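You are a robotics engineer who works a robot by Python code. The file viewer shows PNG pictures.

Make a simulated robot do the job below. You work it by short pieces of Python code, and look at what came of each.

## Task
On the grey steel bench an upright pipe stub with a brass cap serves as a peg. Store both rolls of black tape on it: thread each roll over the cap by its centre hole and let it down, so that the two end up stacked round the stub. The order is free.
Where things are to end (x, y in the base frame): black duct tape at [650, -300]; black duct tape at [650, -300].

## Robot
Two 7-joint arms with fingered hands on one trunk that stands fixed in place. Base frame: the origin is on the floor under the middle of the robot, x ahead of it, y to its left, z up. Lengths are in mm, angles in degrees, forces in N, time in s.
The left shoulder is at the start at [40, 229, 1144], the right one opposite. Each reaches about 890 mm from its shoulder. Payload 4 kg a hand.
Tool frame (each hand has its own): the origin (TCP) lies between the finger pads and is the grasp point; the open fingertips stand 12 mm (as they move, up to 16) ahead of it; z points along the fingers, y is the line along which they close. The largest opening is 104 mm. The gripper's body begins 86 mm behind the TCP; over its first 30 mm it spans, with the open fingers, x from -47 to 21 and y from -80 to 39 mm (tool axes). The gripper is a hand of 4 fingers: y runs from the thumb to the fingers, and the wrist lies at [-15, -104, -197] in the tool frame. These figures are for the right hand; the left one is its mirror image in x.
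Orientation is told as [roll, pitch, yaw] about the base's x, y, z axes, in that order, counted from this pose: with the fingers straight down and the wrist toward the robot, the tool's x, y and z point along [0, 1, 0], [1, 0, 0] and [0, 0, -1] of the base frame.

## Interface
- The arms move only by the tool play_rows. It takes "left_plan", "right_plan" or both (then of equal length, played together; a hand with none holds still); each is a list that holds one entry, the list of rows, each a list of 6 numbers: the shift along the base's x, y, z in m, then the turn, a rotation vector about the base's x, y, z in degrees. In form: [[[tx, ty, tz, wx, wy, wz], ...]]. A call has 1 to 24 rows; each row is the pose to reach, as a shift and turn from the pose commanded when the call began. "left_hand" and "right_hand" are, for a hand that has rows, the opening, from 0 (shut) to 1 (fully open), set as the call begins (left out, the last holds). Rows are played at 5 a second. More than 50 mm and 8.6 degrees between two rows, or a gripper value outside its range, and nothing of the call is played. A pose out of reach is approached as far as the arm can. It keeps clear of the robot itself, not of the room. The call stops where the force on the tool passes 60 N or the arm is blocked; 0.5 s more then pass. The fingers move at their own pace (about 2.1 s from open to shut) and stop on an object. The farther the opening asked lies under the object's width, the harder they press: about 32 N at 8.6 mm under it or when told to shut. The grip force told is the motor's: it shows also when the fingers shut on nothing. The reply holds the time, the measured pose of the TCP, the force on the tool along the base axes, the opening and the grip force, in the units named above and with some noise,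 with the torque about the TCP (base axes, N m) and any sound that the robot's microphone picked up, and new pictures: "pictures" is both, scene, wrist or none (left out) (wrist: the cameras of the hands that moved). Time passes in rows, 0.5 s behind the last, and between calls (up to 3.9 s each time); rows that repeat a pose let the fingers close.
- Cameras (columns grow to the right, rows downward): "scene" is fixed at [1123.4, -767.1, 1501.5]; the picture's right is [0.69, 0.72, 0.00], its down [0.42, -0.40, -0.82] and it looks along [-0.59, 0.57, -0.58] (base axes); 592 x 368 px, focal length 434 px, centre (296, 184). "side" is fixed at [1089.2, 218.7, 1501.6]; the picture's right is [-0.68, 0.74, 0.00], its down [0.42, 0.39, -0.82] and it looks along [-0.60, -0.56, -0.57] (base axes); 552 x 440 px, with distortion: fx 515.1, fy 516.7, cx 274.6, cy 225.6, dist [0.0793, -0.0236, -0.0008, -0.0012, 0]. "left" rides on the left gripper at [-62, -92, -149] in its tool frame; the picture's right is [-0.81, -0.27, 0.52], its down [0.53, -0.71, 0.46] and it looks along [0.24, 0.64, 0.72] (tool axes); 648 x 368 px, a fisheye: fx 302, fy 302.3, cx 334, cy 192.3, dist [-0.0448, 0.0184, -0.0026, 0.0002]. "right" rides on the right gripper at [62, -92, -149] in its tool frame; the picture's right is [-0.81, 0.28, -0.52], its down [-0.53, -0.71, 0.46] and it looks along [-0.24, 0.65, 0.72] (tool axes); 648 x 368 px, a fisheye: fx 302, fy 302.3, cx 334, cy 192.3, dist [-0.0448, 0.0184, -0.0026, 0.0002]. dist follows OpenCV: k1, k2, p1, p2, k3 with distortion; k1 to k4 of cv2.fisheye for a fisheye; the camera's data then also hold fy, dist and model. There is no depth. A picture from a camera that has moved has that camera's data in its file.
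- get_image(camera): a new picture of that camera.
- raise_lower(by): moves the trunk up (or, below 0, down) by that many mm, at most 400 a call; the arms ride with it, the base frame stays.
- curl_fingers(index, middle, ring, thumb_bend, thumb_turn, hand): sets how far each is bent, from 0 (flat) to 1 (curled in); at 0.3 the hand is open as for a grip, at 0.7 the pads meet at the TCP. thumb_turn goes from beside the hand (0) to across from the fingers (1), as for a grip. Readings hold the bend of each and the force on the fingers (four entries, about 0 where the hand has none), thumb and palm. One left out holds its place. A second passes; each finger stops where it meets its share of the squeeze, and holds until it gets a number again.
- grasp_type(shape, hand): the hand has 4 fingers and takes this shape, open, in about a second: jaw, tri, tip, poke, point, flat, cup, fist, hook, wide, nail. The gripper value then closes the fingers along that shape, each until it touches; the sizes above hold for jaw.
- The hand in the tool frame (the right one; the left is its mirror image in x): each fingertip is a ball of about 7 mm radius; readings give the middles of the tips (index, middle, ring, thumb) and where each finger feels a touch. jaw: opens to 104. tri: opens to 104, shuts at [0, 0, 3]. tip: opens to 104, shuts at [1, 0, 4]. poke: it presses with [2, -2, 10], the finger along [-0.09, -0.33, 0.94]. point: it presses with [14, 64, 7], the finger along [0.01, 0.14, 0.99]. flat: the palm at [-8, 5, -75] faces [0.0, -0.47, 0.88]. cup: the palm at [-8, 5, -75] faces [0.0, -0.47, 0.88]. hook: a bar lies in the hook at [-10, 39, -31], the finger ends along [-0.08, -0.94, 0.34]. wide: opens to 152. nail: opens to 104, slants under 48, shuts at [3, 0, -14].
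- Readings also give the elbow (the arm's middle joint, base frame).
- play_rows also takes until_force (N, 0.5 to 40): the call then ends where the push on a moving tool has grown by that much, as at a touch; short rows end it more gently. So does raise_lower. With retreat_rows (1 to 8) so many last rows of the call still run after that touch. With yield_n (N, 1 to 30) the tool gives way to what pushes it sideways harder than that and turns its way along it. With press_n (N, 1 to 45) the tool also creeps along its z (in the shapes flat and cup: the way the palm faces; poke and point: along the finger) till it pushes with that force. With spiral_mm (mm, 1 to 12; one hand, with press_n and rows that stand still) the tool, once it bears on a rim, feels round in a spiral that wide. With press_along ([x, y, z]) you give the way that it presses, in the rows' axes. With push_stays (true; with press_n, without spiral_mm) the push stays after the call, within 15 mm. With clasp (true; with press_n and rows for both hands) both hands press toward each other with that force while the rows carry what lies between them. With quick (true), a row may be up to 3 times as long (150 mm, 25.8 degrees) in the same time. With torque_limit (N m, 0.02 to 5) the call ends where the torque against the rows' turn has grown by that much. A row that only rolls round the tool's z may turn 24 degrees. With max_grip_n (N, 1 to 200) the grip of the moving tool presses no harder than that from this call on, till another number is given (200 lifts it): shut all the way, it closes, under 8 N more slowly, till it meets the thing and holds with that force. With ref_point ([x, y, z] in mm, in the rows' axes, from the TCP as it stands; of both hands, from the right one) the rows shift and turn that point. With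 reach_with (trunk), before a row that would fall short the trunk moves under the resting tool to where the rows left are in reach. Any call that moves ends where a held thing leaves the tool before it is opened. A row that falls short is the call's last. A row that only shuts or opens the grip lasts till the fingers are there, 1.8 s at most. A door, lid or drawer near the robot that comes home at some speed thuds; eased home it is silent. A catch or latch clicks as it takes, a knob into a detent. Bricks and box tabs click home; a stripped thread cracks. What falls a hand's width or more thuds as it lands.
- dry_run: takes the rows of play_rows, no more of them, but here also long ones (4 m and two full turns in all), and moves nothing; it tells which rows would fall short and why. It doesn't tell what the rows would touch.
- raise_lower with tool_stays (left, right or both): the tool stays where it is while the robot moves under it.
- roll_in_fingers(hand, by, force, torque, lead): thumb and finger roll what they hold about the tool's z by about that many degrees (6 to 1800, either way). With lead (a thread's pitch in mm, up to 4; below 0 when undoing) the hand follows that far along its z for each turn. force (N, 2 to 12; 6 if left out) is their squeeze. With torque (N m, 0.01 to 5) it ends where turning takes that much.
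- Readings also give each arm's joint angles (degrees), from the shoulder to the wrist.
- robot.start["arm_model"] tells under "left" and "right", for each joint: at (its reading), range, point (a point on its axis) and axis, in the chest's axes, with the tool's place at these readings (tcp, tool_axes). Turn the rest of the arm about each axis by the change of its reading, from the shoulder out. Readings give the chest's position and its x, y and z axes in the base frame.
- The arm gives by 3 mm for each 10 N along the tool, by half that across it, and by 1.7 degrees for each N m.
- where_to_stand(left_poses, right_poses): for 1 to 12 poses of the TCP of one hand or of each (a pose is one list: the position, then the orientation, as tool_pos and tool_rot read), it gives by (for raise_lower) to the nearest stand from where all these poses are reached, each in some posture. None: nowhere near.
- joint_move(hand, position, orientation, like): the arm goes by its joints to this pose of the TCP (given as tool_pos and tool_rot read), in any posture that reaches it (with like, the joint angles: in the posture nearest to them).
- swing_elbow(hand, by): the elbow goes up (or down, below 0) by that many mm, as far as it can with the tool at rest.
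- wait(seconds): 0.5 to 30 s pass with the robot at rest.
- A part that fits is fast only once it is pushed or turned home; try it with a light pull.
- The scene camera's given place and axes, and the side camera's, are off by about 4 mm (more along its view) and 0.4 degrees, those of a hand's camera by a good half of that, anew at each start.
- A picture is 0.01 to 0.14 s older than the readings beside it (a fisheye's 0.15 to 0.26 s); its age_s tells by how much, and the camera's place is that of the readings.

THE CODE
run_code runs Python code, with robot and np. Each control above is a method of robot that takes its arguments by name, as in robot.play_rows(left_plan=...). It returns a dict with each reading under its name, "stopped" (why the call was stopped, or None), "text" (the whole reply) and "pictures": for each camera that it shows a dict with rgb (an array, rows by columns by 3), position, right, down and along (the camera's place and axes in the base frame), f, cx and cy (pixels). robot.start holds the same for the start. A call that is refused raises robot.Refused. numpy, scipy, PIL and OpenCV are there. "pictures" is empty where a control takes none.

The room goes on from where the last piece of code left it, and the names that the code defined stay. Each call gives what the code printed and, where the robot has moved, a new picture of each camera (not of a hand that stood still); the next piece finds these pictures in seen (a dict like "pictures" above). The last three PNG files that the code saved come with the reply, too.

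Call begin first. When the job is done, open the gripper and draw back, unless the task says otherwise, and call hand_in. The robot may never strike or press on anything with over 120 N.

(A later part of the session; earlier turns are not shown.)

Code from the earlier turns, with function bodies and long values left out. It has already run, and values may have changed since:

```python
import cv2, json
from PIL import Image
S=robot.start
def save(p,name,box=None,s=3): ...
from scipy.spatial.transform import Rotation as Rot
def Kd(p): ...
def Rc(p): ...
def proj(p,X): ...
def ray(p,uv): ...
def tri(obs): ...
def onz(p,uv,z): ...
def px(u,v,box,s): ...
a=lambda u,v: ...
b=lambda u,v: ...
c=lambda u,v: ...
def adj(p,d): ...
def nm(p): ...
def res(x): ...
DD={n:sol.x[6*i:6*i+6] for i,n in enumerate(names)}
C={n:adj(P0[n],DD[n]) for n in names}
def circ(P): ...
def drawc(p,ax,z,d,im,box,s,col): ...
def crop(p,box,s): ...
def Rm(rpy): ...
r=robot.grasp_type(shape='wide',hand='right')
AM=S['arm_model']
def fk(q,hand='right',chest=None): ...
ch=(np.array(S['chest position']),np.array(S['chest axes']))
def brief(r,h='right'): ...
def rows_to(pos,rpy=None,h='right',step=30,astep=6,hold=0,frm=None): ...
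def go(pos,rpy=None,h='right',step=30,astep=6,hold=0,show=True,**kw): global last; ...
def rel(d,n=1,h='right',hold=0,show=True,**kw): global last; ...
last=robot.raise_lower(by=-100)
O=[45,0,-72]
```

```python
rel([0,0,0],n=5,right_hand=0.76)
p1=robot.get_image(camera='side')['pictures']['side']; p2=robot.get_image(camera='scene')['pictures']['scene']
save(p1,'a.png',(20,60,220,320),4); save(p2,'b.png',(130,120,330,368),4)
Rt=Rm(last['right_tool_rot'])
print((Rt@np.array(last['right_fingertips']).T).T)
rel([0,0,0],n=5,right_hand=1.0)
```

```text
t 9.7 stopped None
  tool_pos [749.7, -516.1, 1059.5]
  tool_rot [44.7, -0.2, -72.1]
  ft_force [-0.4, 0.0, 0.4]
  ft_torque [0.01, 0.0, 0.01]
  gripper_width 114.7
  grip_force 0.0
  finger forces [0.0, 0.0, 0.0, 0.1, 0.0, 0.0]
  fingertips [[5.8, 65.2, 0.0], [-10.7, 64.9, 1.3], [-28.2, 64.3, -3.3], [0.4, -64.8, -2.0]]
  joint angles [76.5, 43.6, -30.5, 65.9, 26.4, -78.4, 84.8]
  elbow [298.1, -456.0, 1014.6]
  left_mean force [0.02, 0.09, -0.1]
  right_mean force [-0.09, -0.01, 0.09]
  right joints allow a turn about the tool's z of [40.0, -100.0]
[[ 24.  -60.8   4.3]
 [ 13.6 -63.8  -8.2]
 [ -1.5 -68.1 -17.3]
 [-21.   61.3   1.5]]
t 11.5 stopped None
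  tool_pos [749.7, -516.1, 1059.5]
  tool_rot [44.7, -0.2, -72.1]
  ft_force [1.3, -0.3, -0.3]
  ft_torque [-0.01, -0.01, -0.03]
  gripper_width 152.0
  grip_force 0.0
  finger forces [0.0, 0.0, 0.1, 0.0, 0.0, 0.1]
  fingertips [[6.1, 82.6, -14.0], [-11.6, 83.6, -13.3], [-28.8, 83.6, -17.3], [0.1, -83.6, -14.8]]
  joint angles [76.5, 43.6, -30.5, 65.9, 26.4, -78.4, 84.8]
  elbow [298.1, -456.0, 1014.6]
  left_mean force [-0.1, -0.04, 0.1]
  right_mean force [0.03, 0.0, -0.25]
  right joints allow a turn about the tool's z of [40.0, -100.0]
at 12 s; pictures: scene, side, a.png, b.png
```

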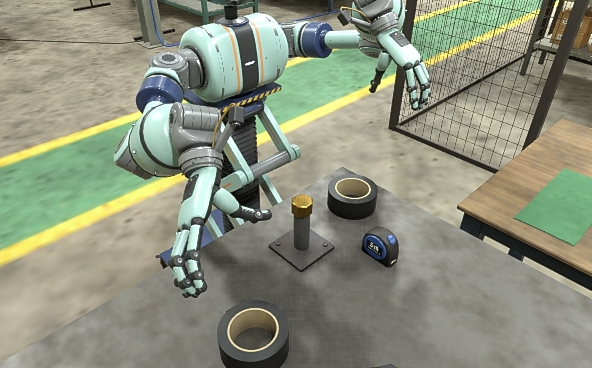

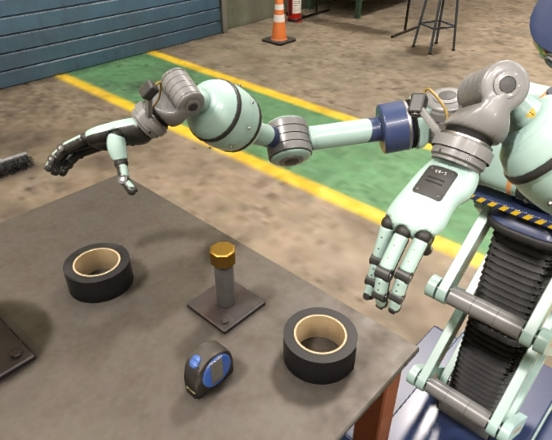

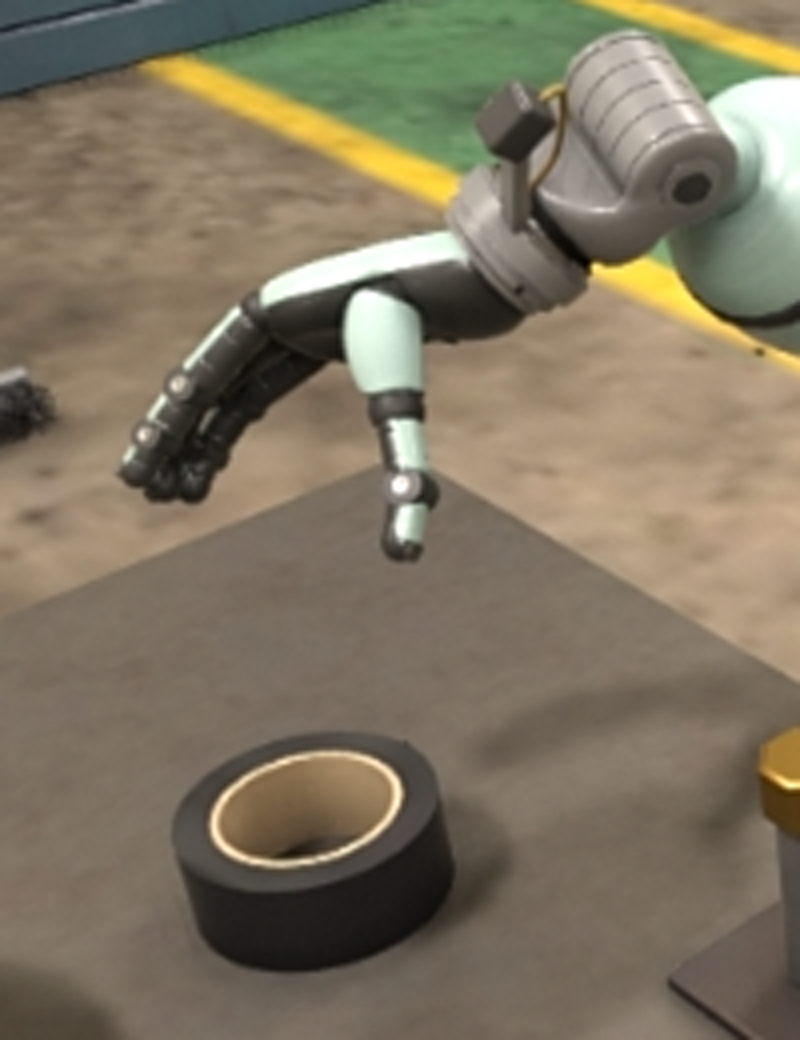

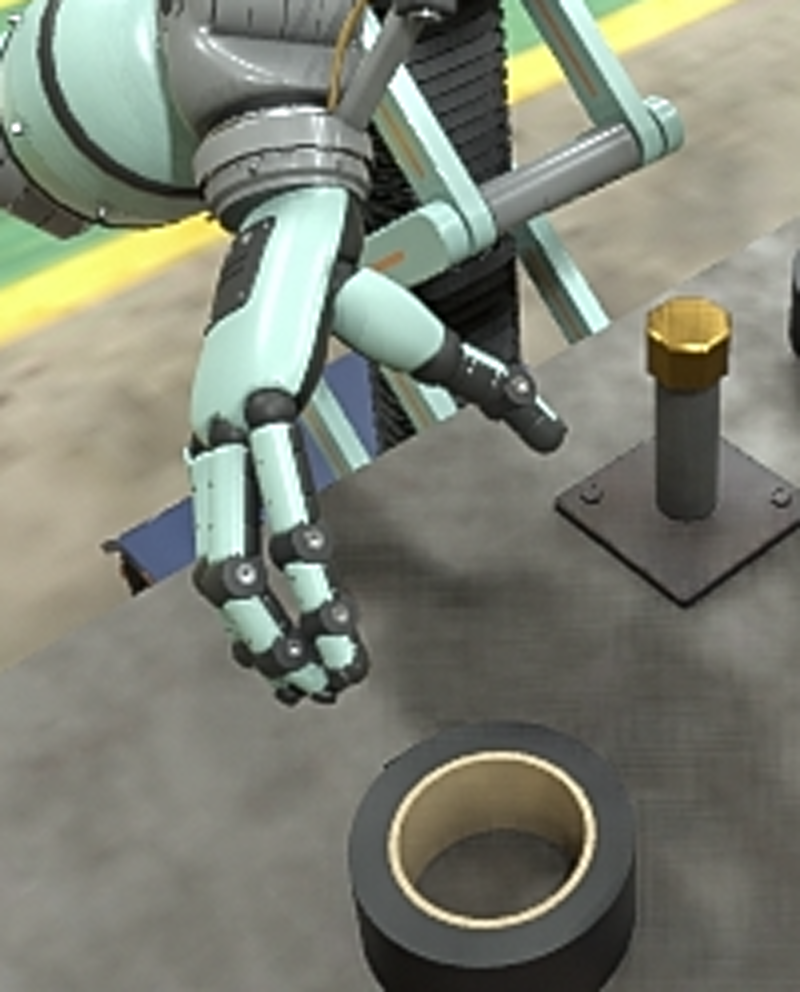

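```python
O=[46,0,-72]
go([770,-518,950],O,step=20,hold=1)
def look(names=('scene','side','right')):
    out={}
    for n in names:
        p=robot.get_image(camera=n)['pictures'][n]
        out[n]=adj(p,DD[n]) if n in('scene','side') else p
    return out
def tips(h='right'):
    return np.array(last[h+'_tool_pos'])+(Rm(last[h+'_tool_rot'])@np.array(last[h+'_fingertips']).T).T
def overlay(p,box,s,name,circles=(),points=()):
    im=crop(p,box,s)
    for (ax,z,d,col) in circles: drawc(p,ax,z,d,im,box,s,col)
    if len(points):
        for u in proj(p,points): cv2.circle(im,(int((u[0]-box[0]+.5)*s),int((u[1]-box[1]+.5)*s)),3,(255,0,255),-1)
    Image.fromarray(im).save(name)
L=look(); XB=np.array([764,-520])
cs=[(XB,905,115,(255,0,0)),(XB,905,76,(0,255,0))]
overlay(L['side'],(20,140,220,320),5,'a.png',cs,tips())
overlay(L['scene'],(150,200,350,368),5,'b.png',cs,tips())
overlay(L['right'],(220,100,520,368),3,'c.png',cs,tips())
```

```text
t 13.3 stopped None
  tool_pos [769.9, -517.4, 949.1]
  tool_rot [46.1, 0.4, -72.0]
  ft_force [0.1, 0.6, -0.2]
  ft_torque [0.0, 0.0, 0.02]
  gripper_width 152.0
  grip_force 0.0
  finger forces [0.0, 0.0, 0.0, 0.1, 0.0, 0.0]
  fingertips [[6.1, 82.6, -14.0], [-11.6, 83.6, -13.3], [-28.8, 83.6, -17.3], [0.1, -83.6, -14.8]]
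  joint angles [63.8, 43.1, -28.6, 65.4, 23.8, -66.4, 89.8]
  elbow [286.6, -452.6, 958.2]
  right joints allow a turn about the tool's z of [40.0, -50.0]
at 13 s; pictures: scene, right, side, a.png, b.png, c.png
```

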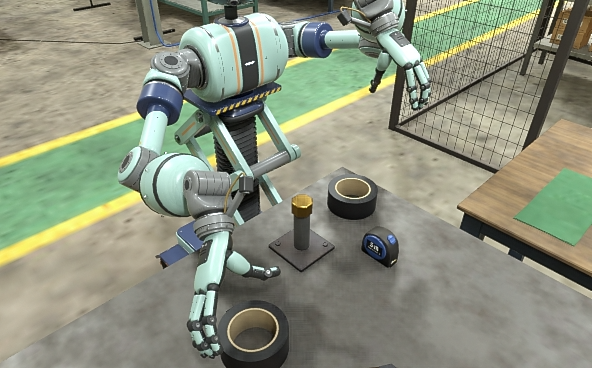

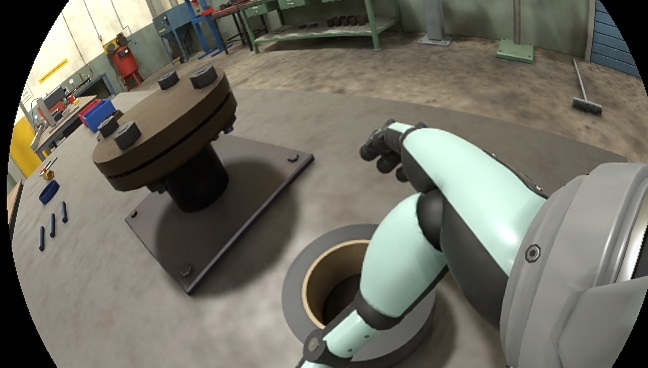

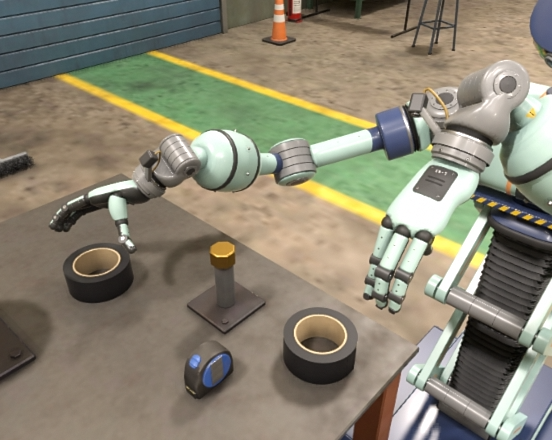

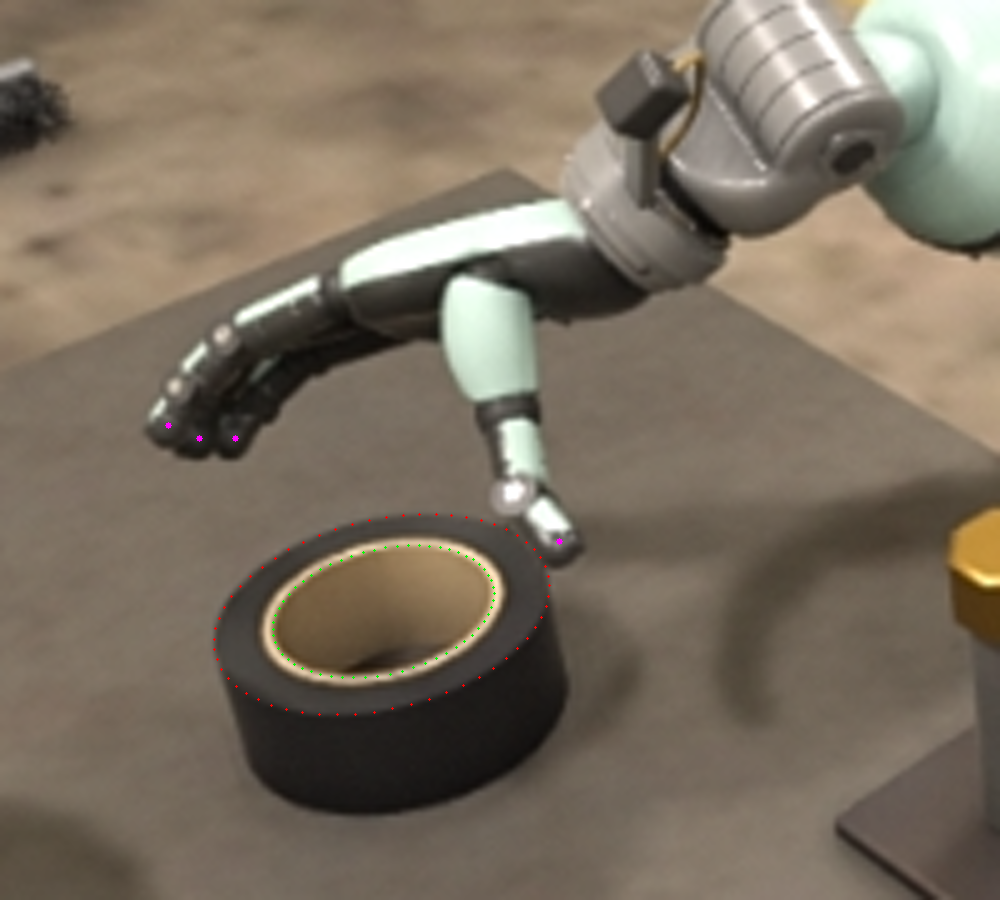

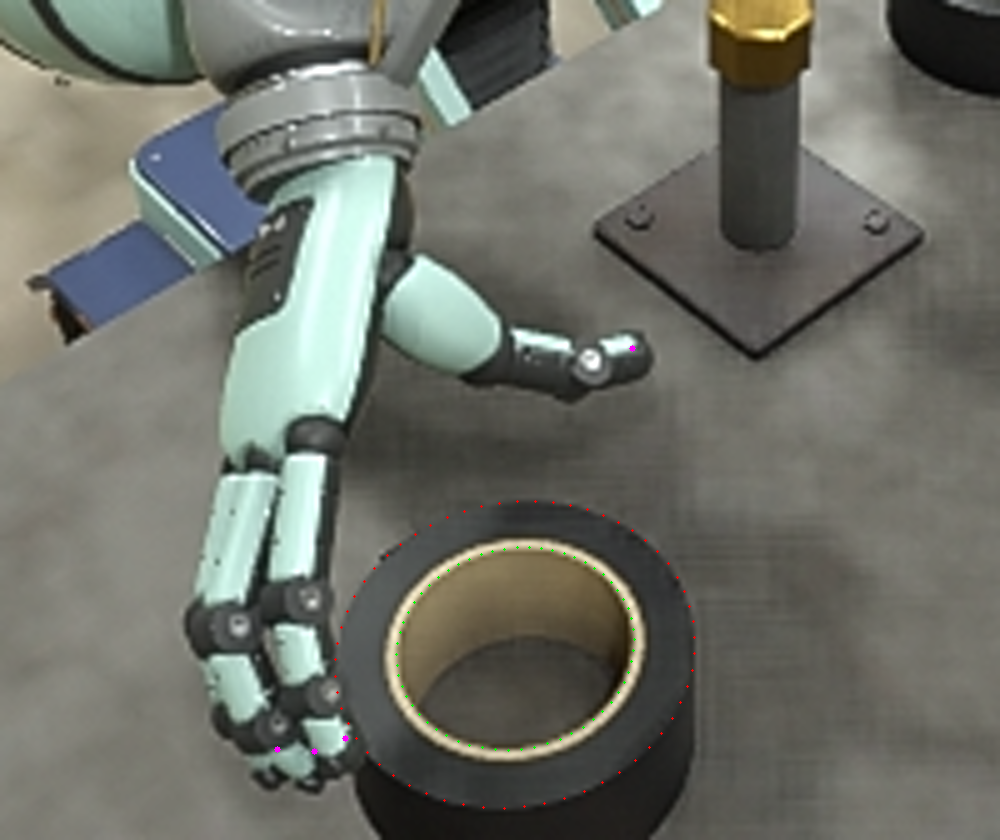

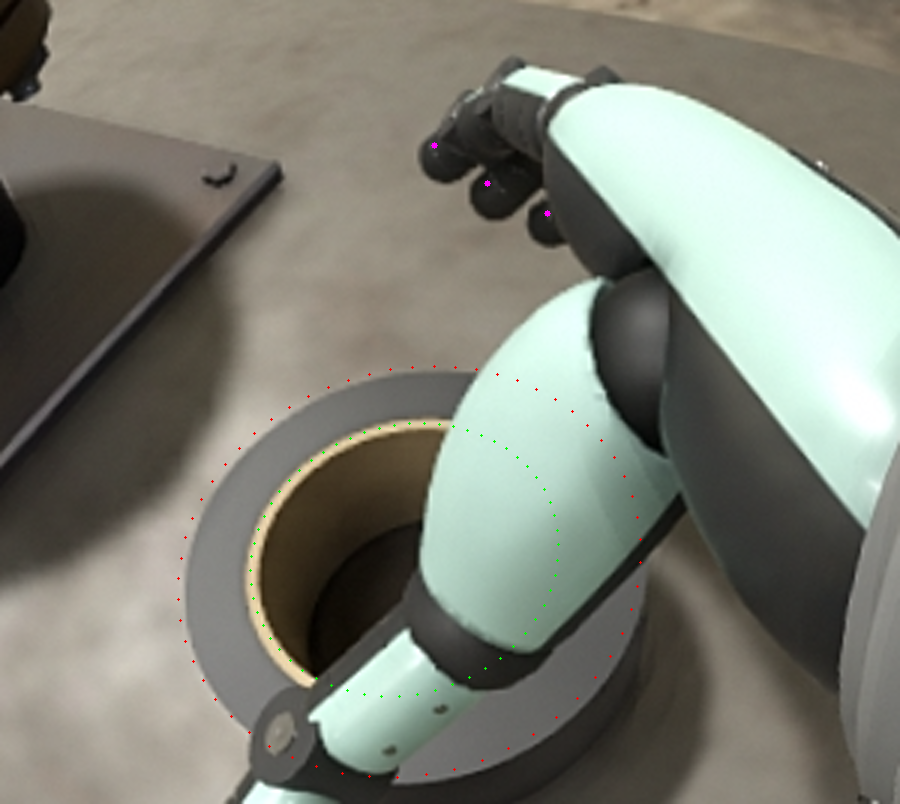

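```python
go([770,-518,889],O,step=10,hold=1,until_force=5)
print(tips())
L=look()
overlay(L['side'],(20,160,220,340),5,'a.png',cs,tips())
overlay(L['scene'],(150,200,350,368),5,'b.png',cs,tips())
```

```text
t 16.0 stopped None
  tool_pos [769.6, -517.9, 891.1]
  tool_rot [46.2, -0.1, -71.9]
  ft_force [-1.1, 0.3, 0.9]
  ft_torque [0.08, 0.1, -0.02]
  gripper_width 152.0
  grip_force 0.0
  finger forces [0.1, 0.1, 0.0, 0.0, 1.9, 0.1]
  fingertips [[6.1, 82.6, -14.0], [-11.6, 83.6, -13.3], [-28.8, 83.6, -17.3], [0.7, -84.1, -15.1]]
  joint angles [57.9, 43.5, -29.5, 65.4, 22.5, -60.5, 93.4]
  elbow [275.6, -454.9, 934.3]
  right_touch [None, None, None, [-4.7, -55.2, -29.8]]
  right joints allow a turn about the tool's z of [50.0, -50.0]
[[ 789.7 -598.2  905.3]
 [ 778.8 -602.8  892.1]
 [ 764.8 -607.4  882.4]
 [ 733.6 -441.2  901.9]]
at 16 s; pictures: scene, right, side, a.png, b.png
```

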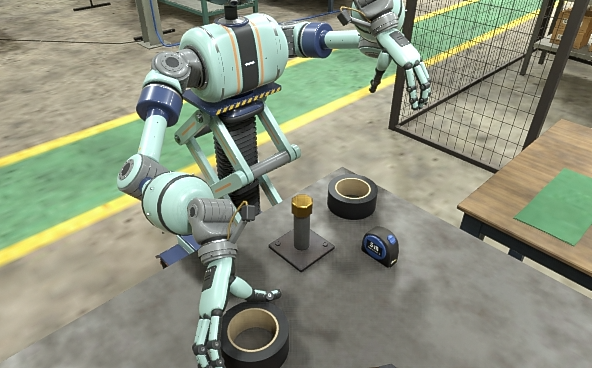

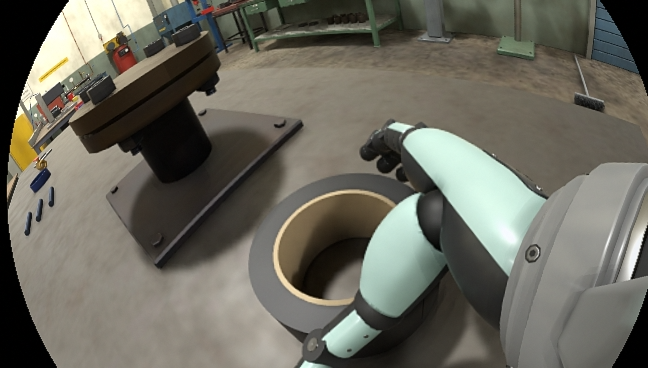

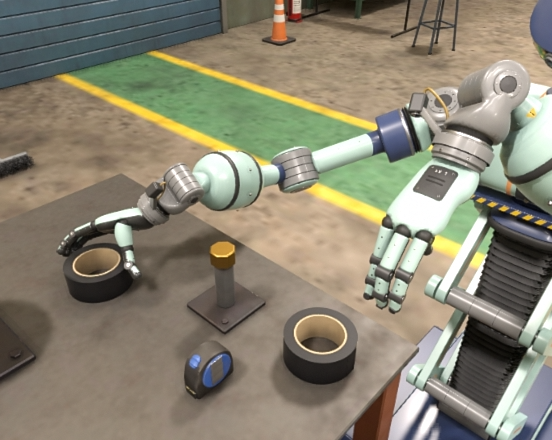

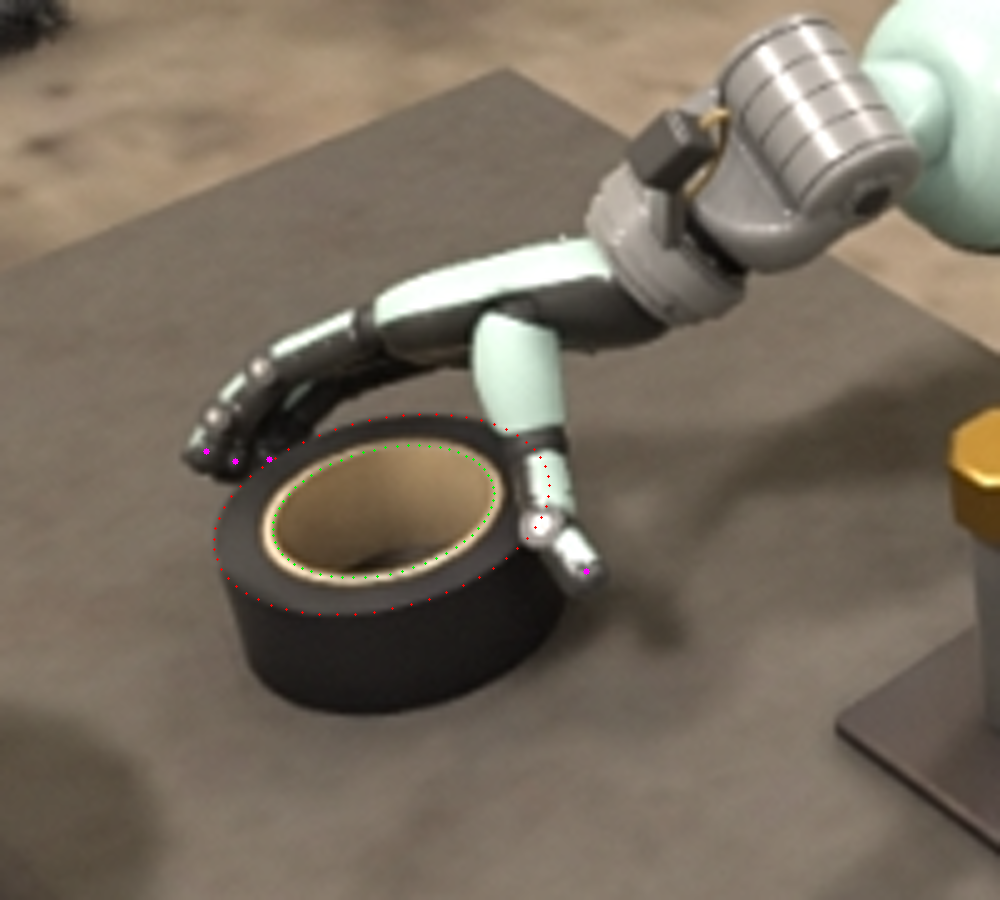

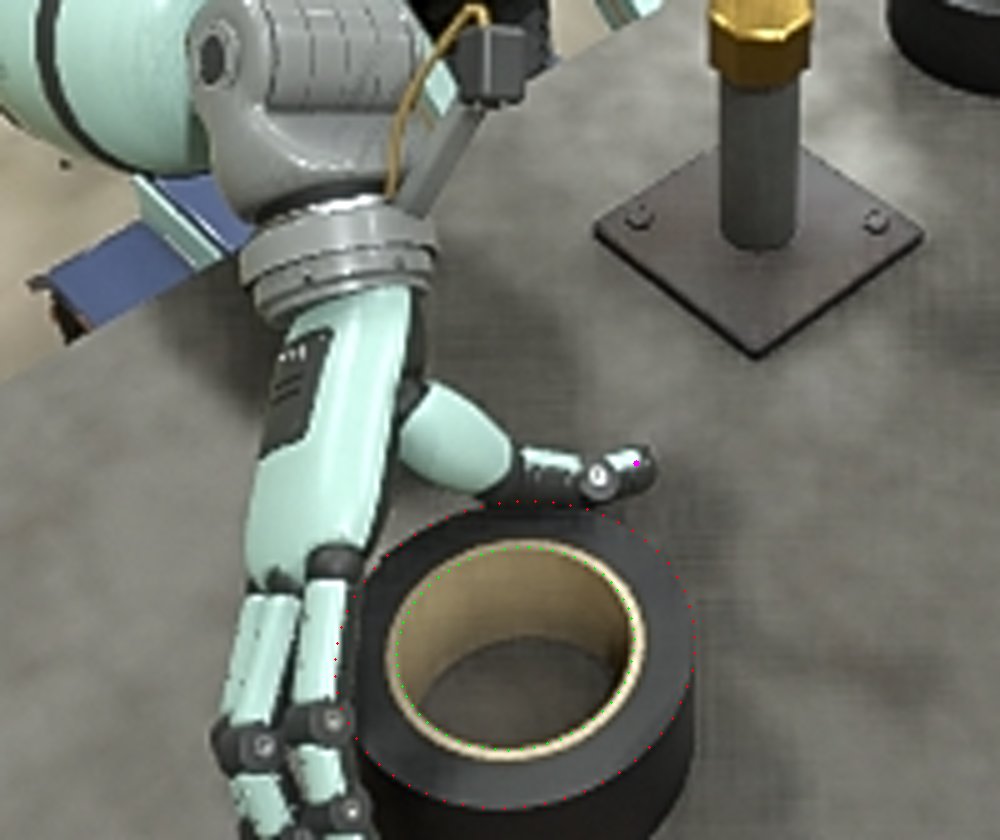

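```python
q1=adj(p1,DD['side']);q2=adj(p2,DD['scene'])
Rt=Rm([44.7,-0.2,-72.1]);T=np.array([749.7,-516.1,1059.5])
for n,u1,u2 in [('thumb tip',(402,541),(545,432)),('thumb IP',(403,485),(519,386)),('thumb MP',(397,407),(447,357)),('idx DIP',(146,434),(338,613)),('idx PIP',(180,384),(314,541)),('idx MCP',(255,308),(270,407))]:
    X,e=tri([(q1,px(*u1,(20,60),4)),(q2,px(*u2,(130,120),4))])
    print(n,Rt.T@(X-T),e)
```

```text
thumb tip [ -1.9 -65.5   0.5] [array([-0.2,  0.2]), array([-0.2, -0.3])]
thumb IP [  6.3 -63.2 -20.7] [array([-0.1,  0.2]), array([-0.1, -0.2])]
thumb MP [  5.2 -46.8 -49.4] [array([-0.6,  1.2]), array([-0.7, -1.3])]
idx DIP [ 11.5  60.9 -13.2] [array([-0.,  0.]), array([-0., -0.])]
idx PIP [ 13.7  51.5 -36.4] [array([-0.2,  0.3]), array([-0.2, -0.4])]
idx MCP [ 12.   30.2 -77. ] [array([ 0.2, -0.4]), array([0.3, 0.5])]
at 16 s; pictures: none, as the robot has not moved
```

```python
go([765,-519.7,897],O,step=4,hold=1)
rel([0,0,0],n=10,right_hand=0.55,max_grip_n=18)
print(last.get('right_touch')); print(tips())
L=look()
cs=[(XB,906,115,(255,0,0)),(XB,906,76,(0,255,0))]
overlay(L['side'],(20,160,220,340),5,'a.png',cs,tips())
overlay(L['scene'],(150,200,350,368),5,'b.png',cs,tips())
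```

```text
t 16.9 stopped None
  tool_pos [765.6, -519.7, 894.6]
  tool_rot [46.0, -0.1, -72.0]
  ft_force [-0.5, -0.1, 0.3]
  ft_torque [-0.01, -0.01, -0.01]
  gripper_width 152.0
  grip_force 0.1
  finger forces [0.0, 0.0, 0.0, 0.1, 0.0, 0.1]
  fingertips [[6.1, 82.6, -14.0], [-11.6, 83.6, -13.3], [-28.8, 83.6, -17.3], [-1.2, -82.8, -14.9]]
  joint angles [57.8, 44.1, -29.2, 66.5, 22.9, -61.5, 93.1]
  elbow [269.4, -456.0, 936.0]
  right joints allow a turn about the tool's z of [50.0, -50.0]
t 20.3 stopped None
  tool_pos [763.8, -519.5, 898.5]
  tool_rot [46.2, -0.6, -71.9]
  ft_force [-0.3, 0.5, 4.1]
  ft_torque [-0.32, -0.1, -0.02]
  gripper_width 106.6
  grip_force 18.0
  finger forces [19.7, 7.4, 3.2, 0.1, 30.1, 0.0]
  fingertips [[7.5, 57.5, 3.1], [-10.7, 54.0, 3.1], [-26.7, 48.7, 0.0], [1.3, -67.5, -2.7]]
  joint angles [57.7, 44.3, -29.3, 67.2, 22.5, -61.4, 93.4]
  elbow [269.8, -458.9, 936.2]
  left_mean force [0.03, -0.08, 0.02]
  right_mean force [-0.81, 0.03, 2.97]
  right_touch [[5.9, 49.0, -4.4], [-11.8, 48.3, 3.9], [-25.6, 43.3, 1.3], [2.0, -62.2, -12.6]]
  right joints allow a turn about the tool's z of [50.0, -50.0]
[[5.9, 49.0, -4.4], [-11.8, 48.3, 3.9], [-25.6, 43.3, 1.3], [2.0, -62.2, -12.6]]
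[[ 788.7 -571.8  902.4]
 [ 775.7 -572.5  889.2]
 [ 761.4 -571.7  879.7]
 [ 741.8 -455.6  900.6]]
at 20 s; pictures: scene, right, side, a.png, b.png
```

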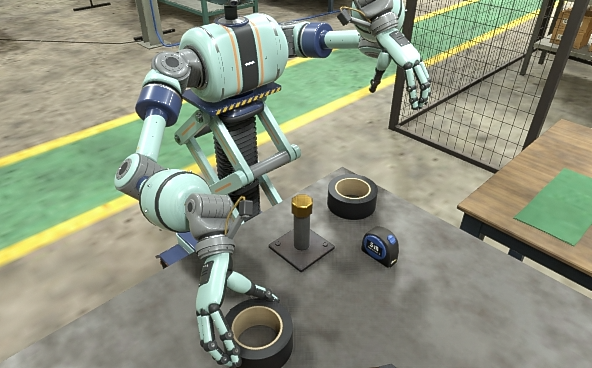

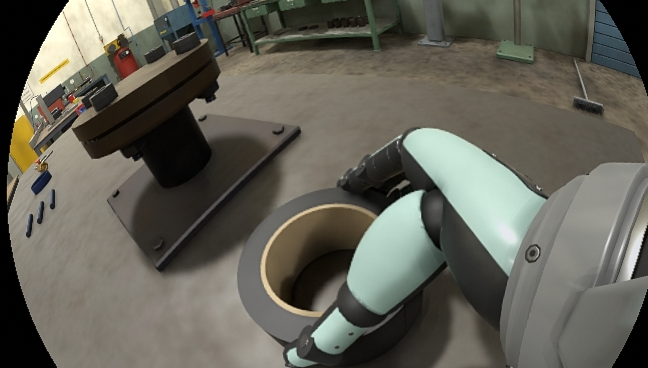

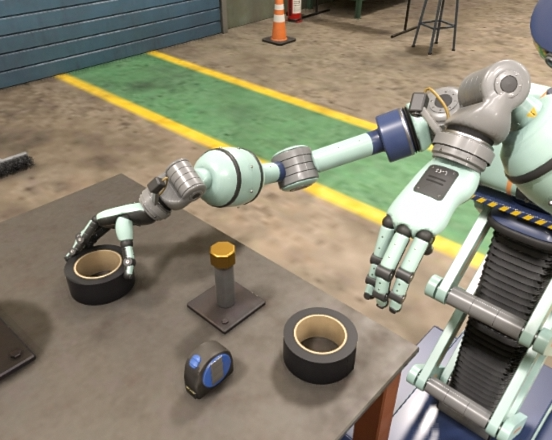

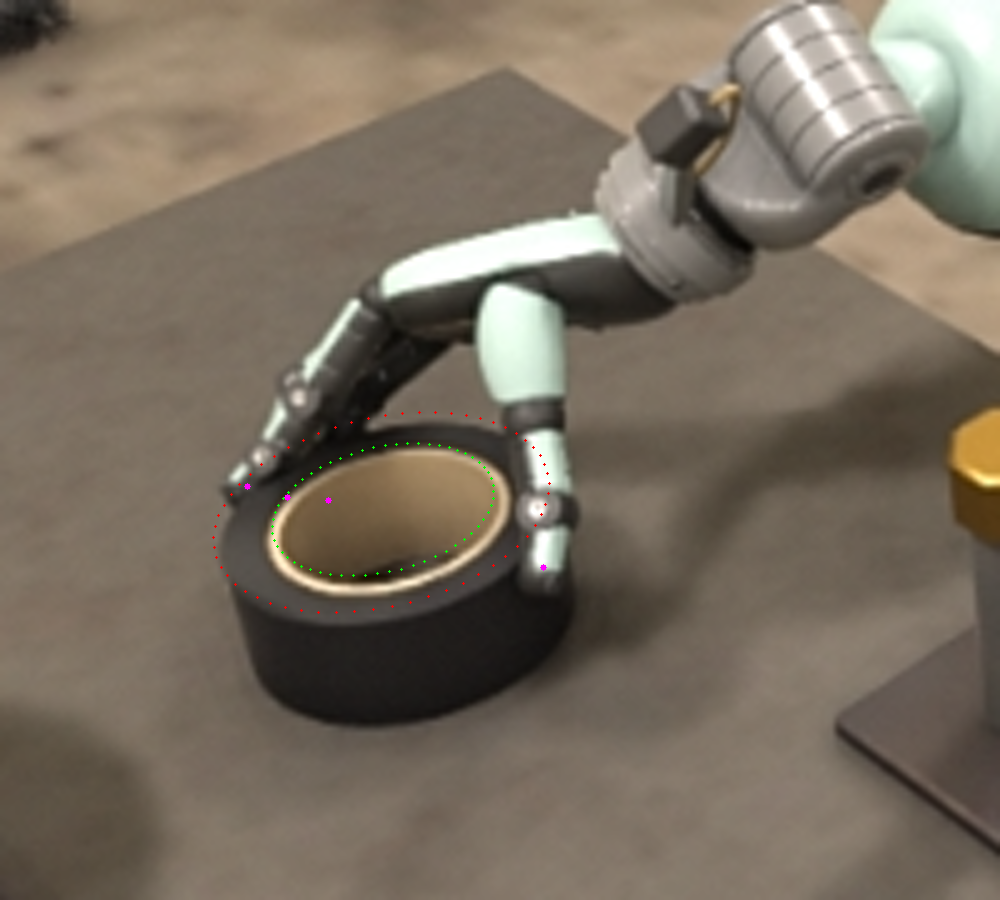

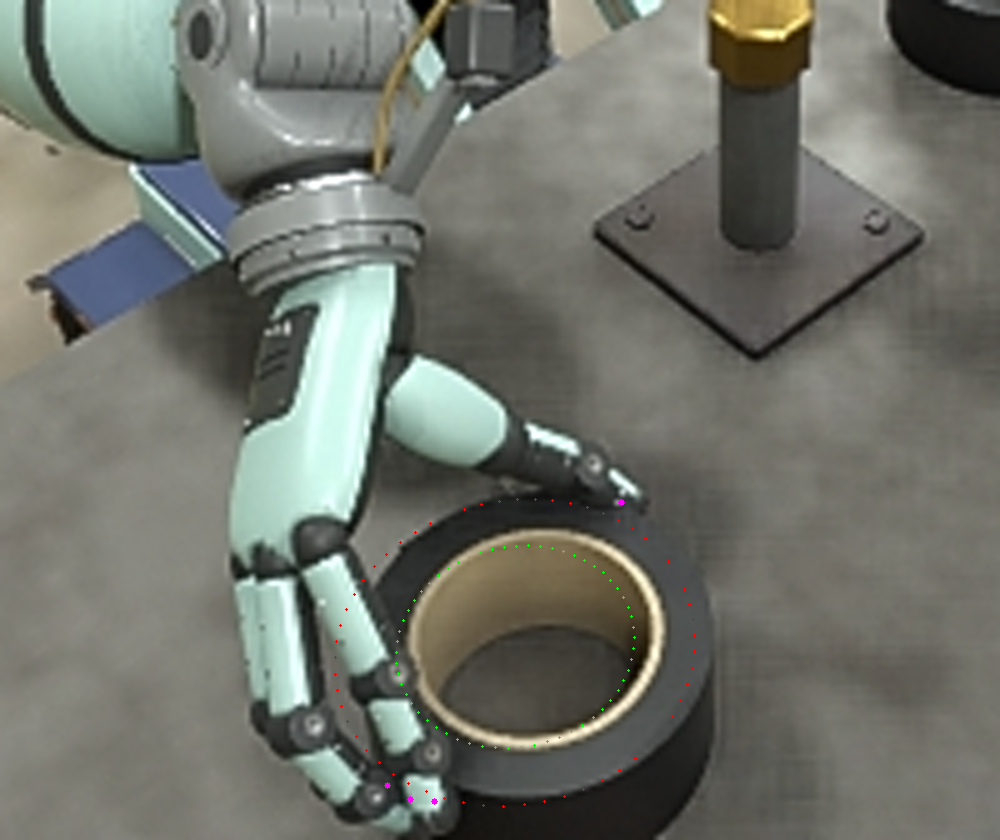

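```python
rel([0,0,20],n=6,hold=3)
print(tips())
L=look()
cs=[([764,-513],925,115,(255,0,0)),([764,-513],925,76,(0,255,0))]
overlay(L['side'],(20,160,220,340),5,'a.png',cs,tips())
overlay(L['scene'],(150,200,350,368),5,'b.png',cs,tips())
```

```text
t 22.2 stopped None
  tool_pos [766.7, -519.4, 914.5]
  tool_rot [46.0, -0.1, -71.8]
  ft_force [-0.1, -0.5, -3.7]
  ft_torque [0.02, 0.01, -0.02]
  gripper_width 104.8
  grip_force 18.4
  finger forces [11.3, 8.3, 3.1, 0.0, 22.4, 0.1]
  fingertips [[5.1, 52.9, 3.9], [-10.7, 54.0, 3.1], [-28.5, 48.6, 0.0], [0.5, -67.0, -1.4]]
  joint angles [59.5, 44.2, -28.9, 67.0, 23.4, -63.6, 92.0]
  elbow [273.4, -459.6, 940.7]
  left_mean force [-0.41, 0.01, -0.25]
  right_mean force [0.21, -0.38, -1.82]
  right_touch [[5.3, 49.5, 2.5], [-10.9, 49.2, 3.7], [-26.2, 44.4, 0.7], [1.8, -60.7, -9.8]]
  right joints allow a turn about the tool's z of [50.0, -50.0]
[[ 789.3 -567.7  915.6]
 [ 778.6 -572.3  904.7]
 [ 763.1 -571.8  894.1]
 [ 745.1 -456.   915.7]]
at 22 s; pictures: scene, right, side, a.png, b.png
```

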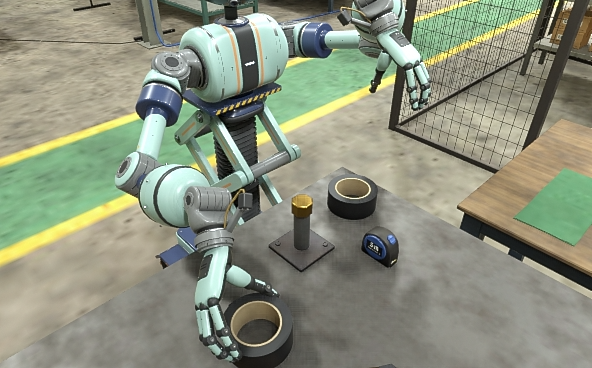

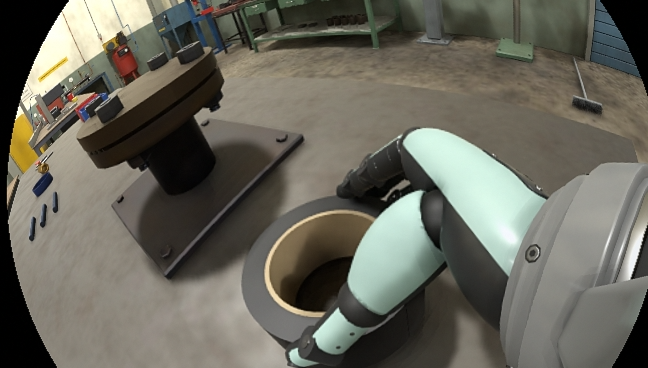

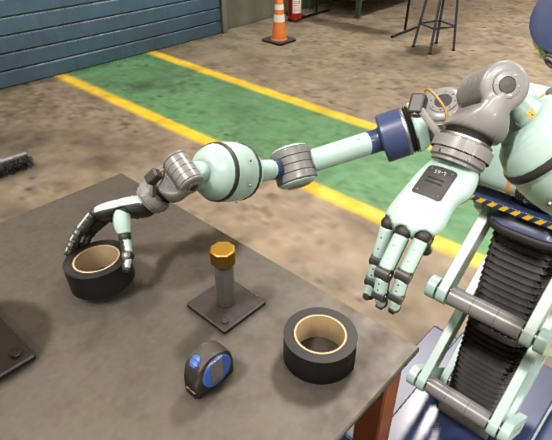

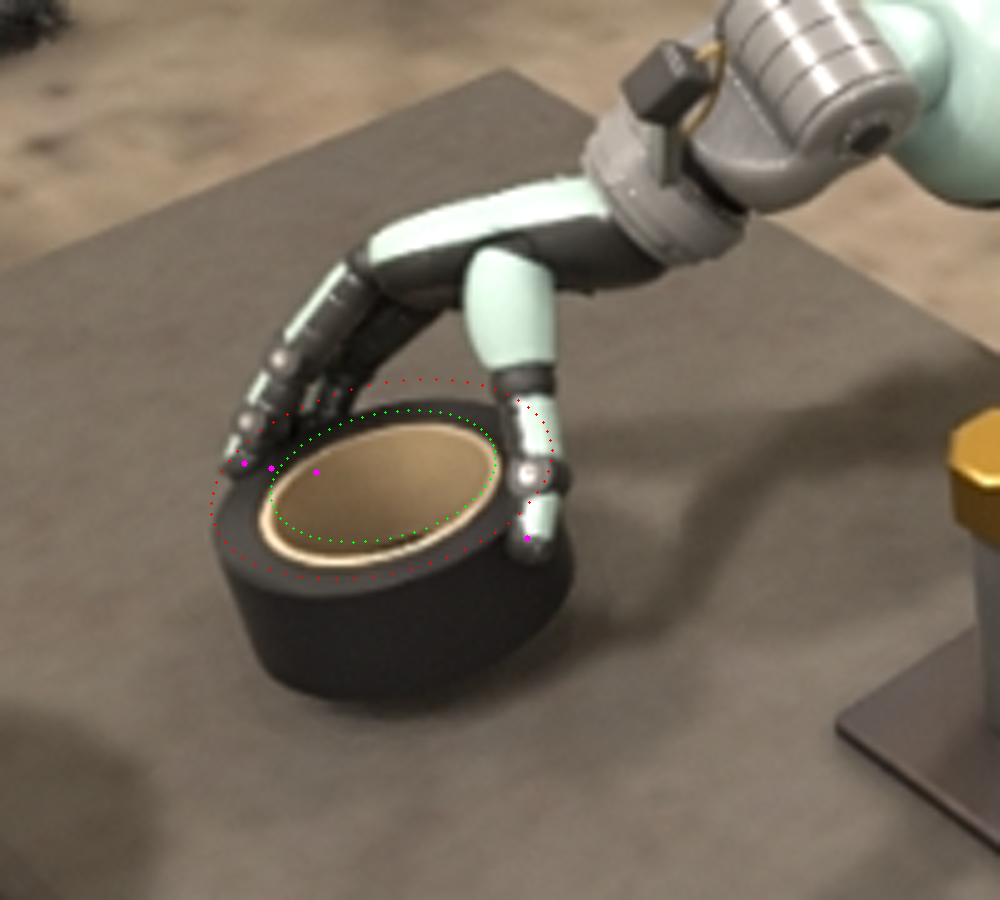

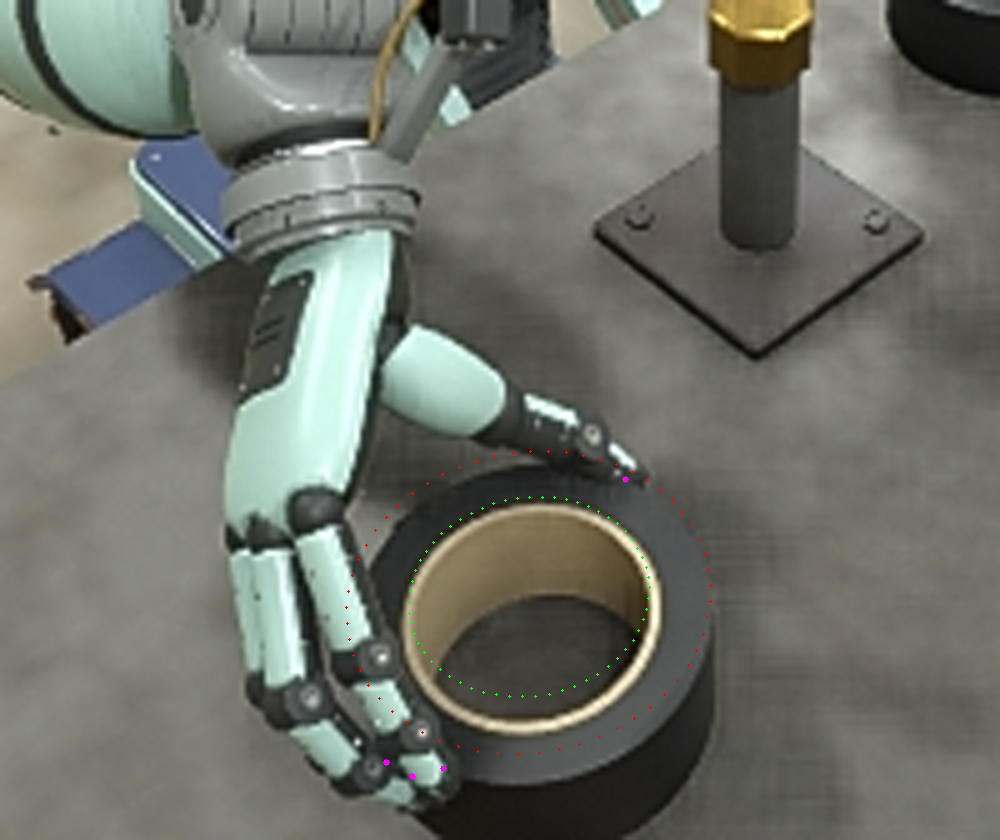

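```python
from scipy.ndimage import map_coordinates, gaussian_filter
from scipy.optimize import minimize
def ring3(x,d=79.,n=72):
    nrm=np.array([np.tan(np.radians(x[3])),np.tan(np.radians(x[4])),1.]);nrm/=np.linalg.norm(nrm)
    e1=np.cross([0,1,0],nrm);e1/=np.linalg.norm(e1);e2=np.cross(nrm,e1)
    t=np.linspace(0,2*np.pi,n,endpoint=False)
    return x[:3]+d/2*(np.outer(np.cos(t),e1)+np.outer(np.sin(t),e2))
def ridge(p,sig):
    im=p['rgb'].astype(float); g=np.clip(im[...,0]+im[...,1],0,None)*np.clip((im[...,0]-im[...,2])/25,0,1)
    g0=im.mean(2); w=np.clip((gaussian_filter(im[...,0]-im[...,2],1)-5)/15,0,1)
    return (gaussian_filter(g0,sig)-gaussian_filter(g0,sig*2.2))*w
def fitroll(cams,x0):
    x=np.array(x0,float)
    for sig in (1.5,0.7):
        ims=[ridge(p,sig) for p in cams]
        def f(x):
            X=ring3(x); s=0
            for p,im in zip(cams,ims):
                u=proj(p,X); s+=np.mean(np.clip(map_coordinates(im,[u[:,1],u[:,0]],order=1,mode='constant'),-5,40))
            return -s
        best=None
        for k in range(6):
            xs=x+(np.random.randn(5)*2.5 if k else 0)
            r=minimize(f,xs,method='Nelder-Mead',options=dict(initial_simplex=np.vstack([xs,xs+np.eye(5)*2]),xatol=.05,fatol=.005))
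            if best is None or r.fun<best.fun: best=r
        x=best.x
    return x,-best.fun
print('start B',fitroll([C['side'],C['scene']],[764,-520,905,0,0]))
print('start A',fitroll([C['side'],C['scene']],[626,-110,905,0,0]))
print('now',fitroll([L['side'],L['scene']],[765,-516,915,0,-5]))
last=robot.wait(seconds=3); brief(last)
L=look(); print('after wait',fitroll([L['side'],L['scene']],[765,-516,915,0,-5]))
rel([0,0,-17],n=6,hold=2,until_force=6)
L=look(); print('down',fitroll([L['side'],L['scene']],[765,-516,907,0,0]))
```

```text
start B (array([ 764.2, -520.3,  905.4,   -0.1,    0. ]), np.float64(73.06524513059429))
start A (array([ 626.5, -110.5,  905.2,    0.1,    0. ]), np.float64(67.44085488493849))
now (array([ 766.2, -514.2,  917.4,    1.9,   -4.3]), np.float64(61.87282158936826))
t 25.2 stopped None
  tool_pos [766.7, -519.5, 914.3]
  tool_rot [46.0, -0.1, -71.8]
  ft_force [0.5, 0.3, -2.8]
  ft_torque [-0.01, -0.01, -0.02]
  gripper_width 105.7
  grip_force 18.1
  finger forces [10.4, 8.2, 3.4, 0.0, 21.4, 0.0]
  fingertips [[5.1, 52.9, 3.9], [-11.6, 54.3, 5.3], [-28.5, 48.6, 0.0], [0.3, -68.5, -2.3]]
  joint angles [59.5, 44.2, -28.9, 67.0, 23.4, -63.6, 92.0]
  elbow [274.1, -458.3, 942.3]
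  left_mean force [-0.11, 0.07, -0.09]
  right_mean force [0.15, 0.0, -2.37]
  right_touch [[4.0, 49.9, 4.7], [-10.5, 48.7, 3.7], [-25.9, 44.3, 3.0], [0.4, -60.8, -10.3]]
after wait (array([ 766.1, -514.1,  916.8,    2.5,   -4.3]), np.float64(61.17695577634079))
t 27.0 stopped stopped in row 7 (right hand): the force on the tool changed by as much as was asked; the commanded pose now lies on the row's line, as far along as the tool got
  tool_pos [765.5, -520.0, 906.0]
  tool_rot [46.2, -0.8, -71.8]
  ft_force [-0.4, -0.3, 0.3]
  ft_torque [-0.18, -0.03, 0.02]
  gripper_width 105.4
  grip_force 17.0
  finger forces [10.1, 8.2, 3.0, 0.1, 21.2, 0.0]
  fingertips [[5.1, 52.9, 3.9], [-11.6, 54.3, 5.3], [-28.0, 49.4, 0.8], [0.3, -68.5, -2.3]]
  joint angles [58.2, 44.2, -28.7, 67.4, 22.3, -62.2, 92.6]
  elbow [274.1, -458.9, 937.2]
  right_touch [[5.1, 48.9, 4.5], [-10.8, 48.5, 4.2], [-26.0, 43.6, 2.0], [0.2, -60.8, -9.8]]
  right joints allow a turn about the tool's z of [50.0, -50.0]
  stopped in row 7 (right hand) the force on the tool changed by as much as was asked; the commanded pose now lies on the row's line, as far along as the tool got
down (array([ 766.3, -513.6,  908.5,    1.2,   -3.6]), np.float64(61.46468153859385))
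at 27 s; pictures: scene, right, side
```

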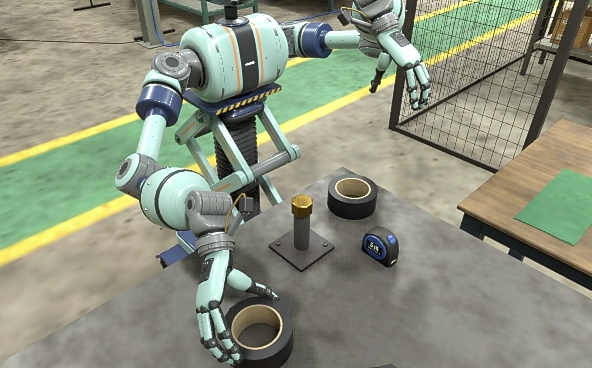

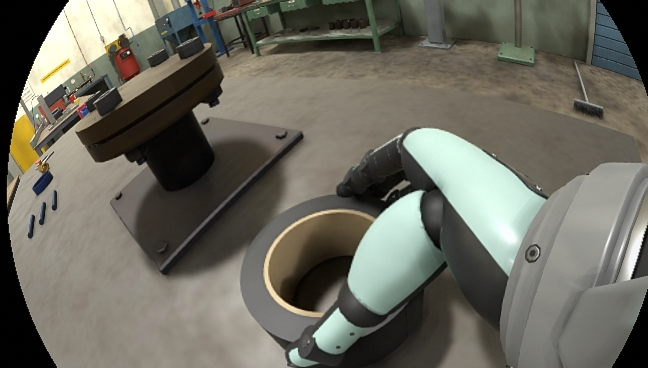

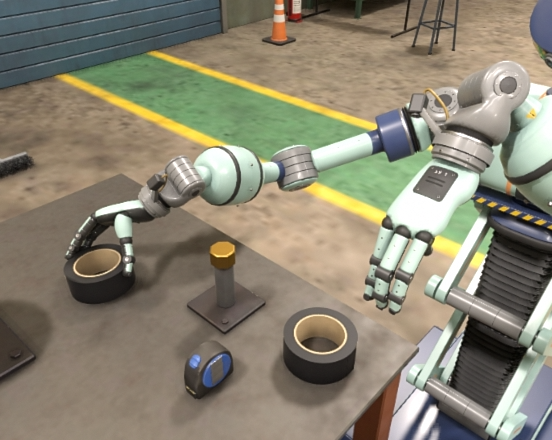

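```python
rel([0,0,0],n=8,right_hand=1.0)
L=look(); xB,sc=fitroll([L['side'],L['scene']],[765,-516,906,0,0]); print(xB,sc)
yaw=-72; hv=np.array([-np.sin(np.radians(yaw)),np.cos(np.radians(yaw))]); yv=np.array([np.cos(np.radians(yaw)),np.sin(np.radians(yaw))])
xy=xB[:2]+3*hv+4*yv; print(xy)
O=[46,-3,-72]
go([xy[0],xy[1],897],O,step=4,hold=2,until_force=5); print(tips())
```

```text
t 30.2 stopped None
  tool_pos [765.6, -520.0, 905.9]
  tool_rot [46.3, -0.6, -71.8]
  ft_force [0.4, 0.5, -0.4]
  ft_torque [0.0, 0.02, -0.02]
  gripper_width 151.6
  grip_force 0.1
  finger forces [0.0, 0.0, 0.0, 0.0, 0.0, 0.0]
  fingertips [[6.5, 81.7, -14.8], [-10.8, 82.8, -13.1], [-27.5, 83.9, -16.6], [-0.1, -83.8, -15.4]]
  joint angles [58.2, 44.1, -28.7, 67.3, 22.6, -62.3, 92.5]
  elbow [274.1, -458.9, 937.2]
  left_mean force [-0.12, -0.02, -0.13]
  right_mean force [-0.05, 0.06, 0.15]
  right joints allow a turn about the tool's z of [50.0, -50.0]
[ 766.2 -512.2  905.2   -0.1   -0.4] 65.32461675293959
[ 770.3 -515.1]
t 31.5 stopped None
  tool_pos [770.0, -514.0, 896.8]
  tool_rot [46.0, -2.5, -72.3]
  ft_force [-1.3, -0.3, 0.8]
  ft_torque [0.05, 0.04, 0.01]
  gripper_width 152.0
  grip_force 0.1
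  finger forces [0.0, 0.1, 0.0, 0.0, 1.4, 0.1]
  fingertips [[6.5, 81.7, -14.8], [-10.8, 82.8, -13.1], [-27.5, 83.9, -16.6], [0.1, -83.6, -15.6]]
  joint angles [57.5, 43.1, -29.5, 67.1, 19.3, -61.2, 94.1]
  elbow [275.5, -454.1, 929.4]
  left_mean force [0.21, 0.14, -0.11]
  right_mean force [-0.01, 0.83, 1.11]
  right_touch [None, None, None, [-5.1, -58.4, -25.6]]
  right joints allow a turn about the tool's z of [50.0, -50.0]
[[ 788.8 -593.   915.3]
 [ 779.  -597.9  901.7]
 [ 766.  -603.6  892.2]
 [ 733.8 -437.4  904.1]]
at 32 s; pictures: scene, right, side
```

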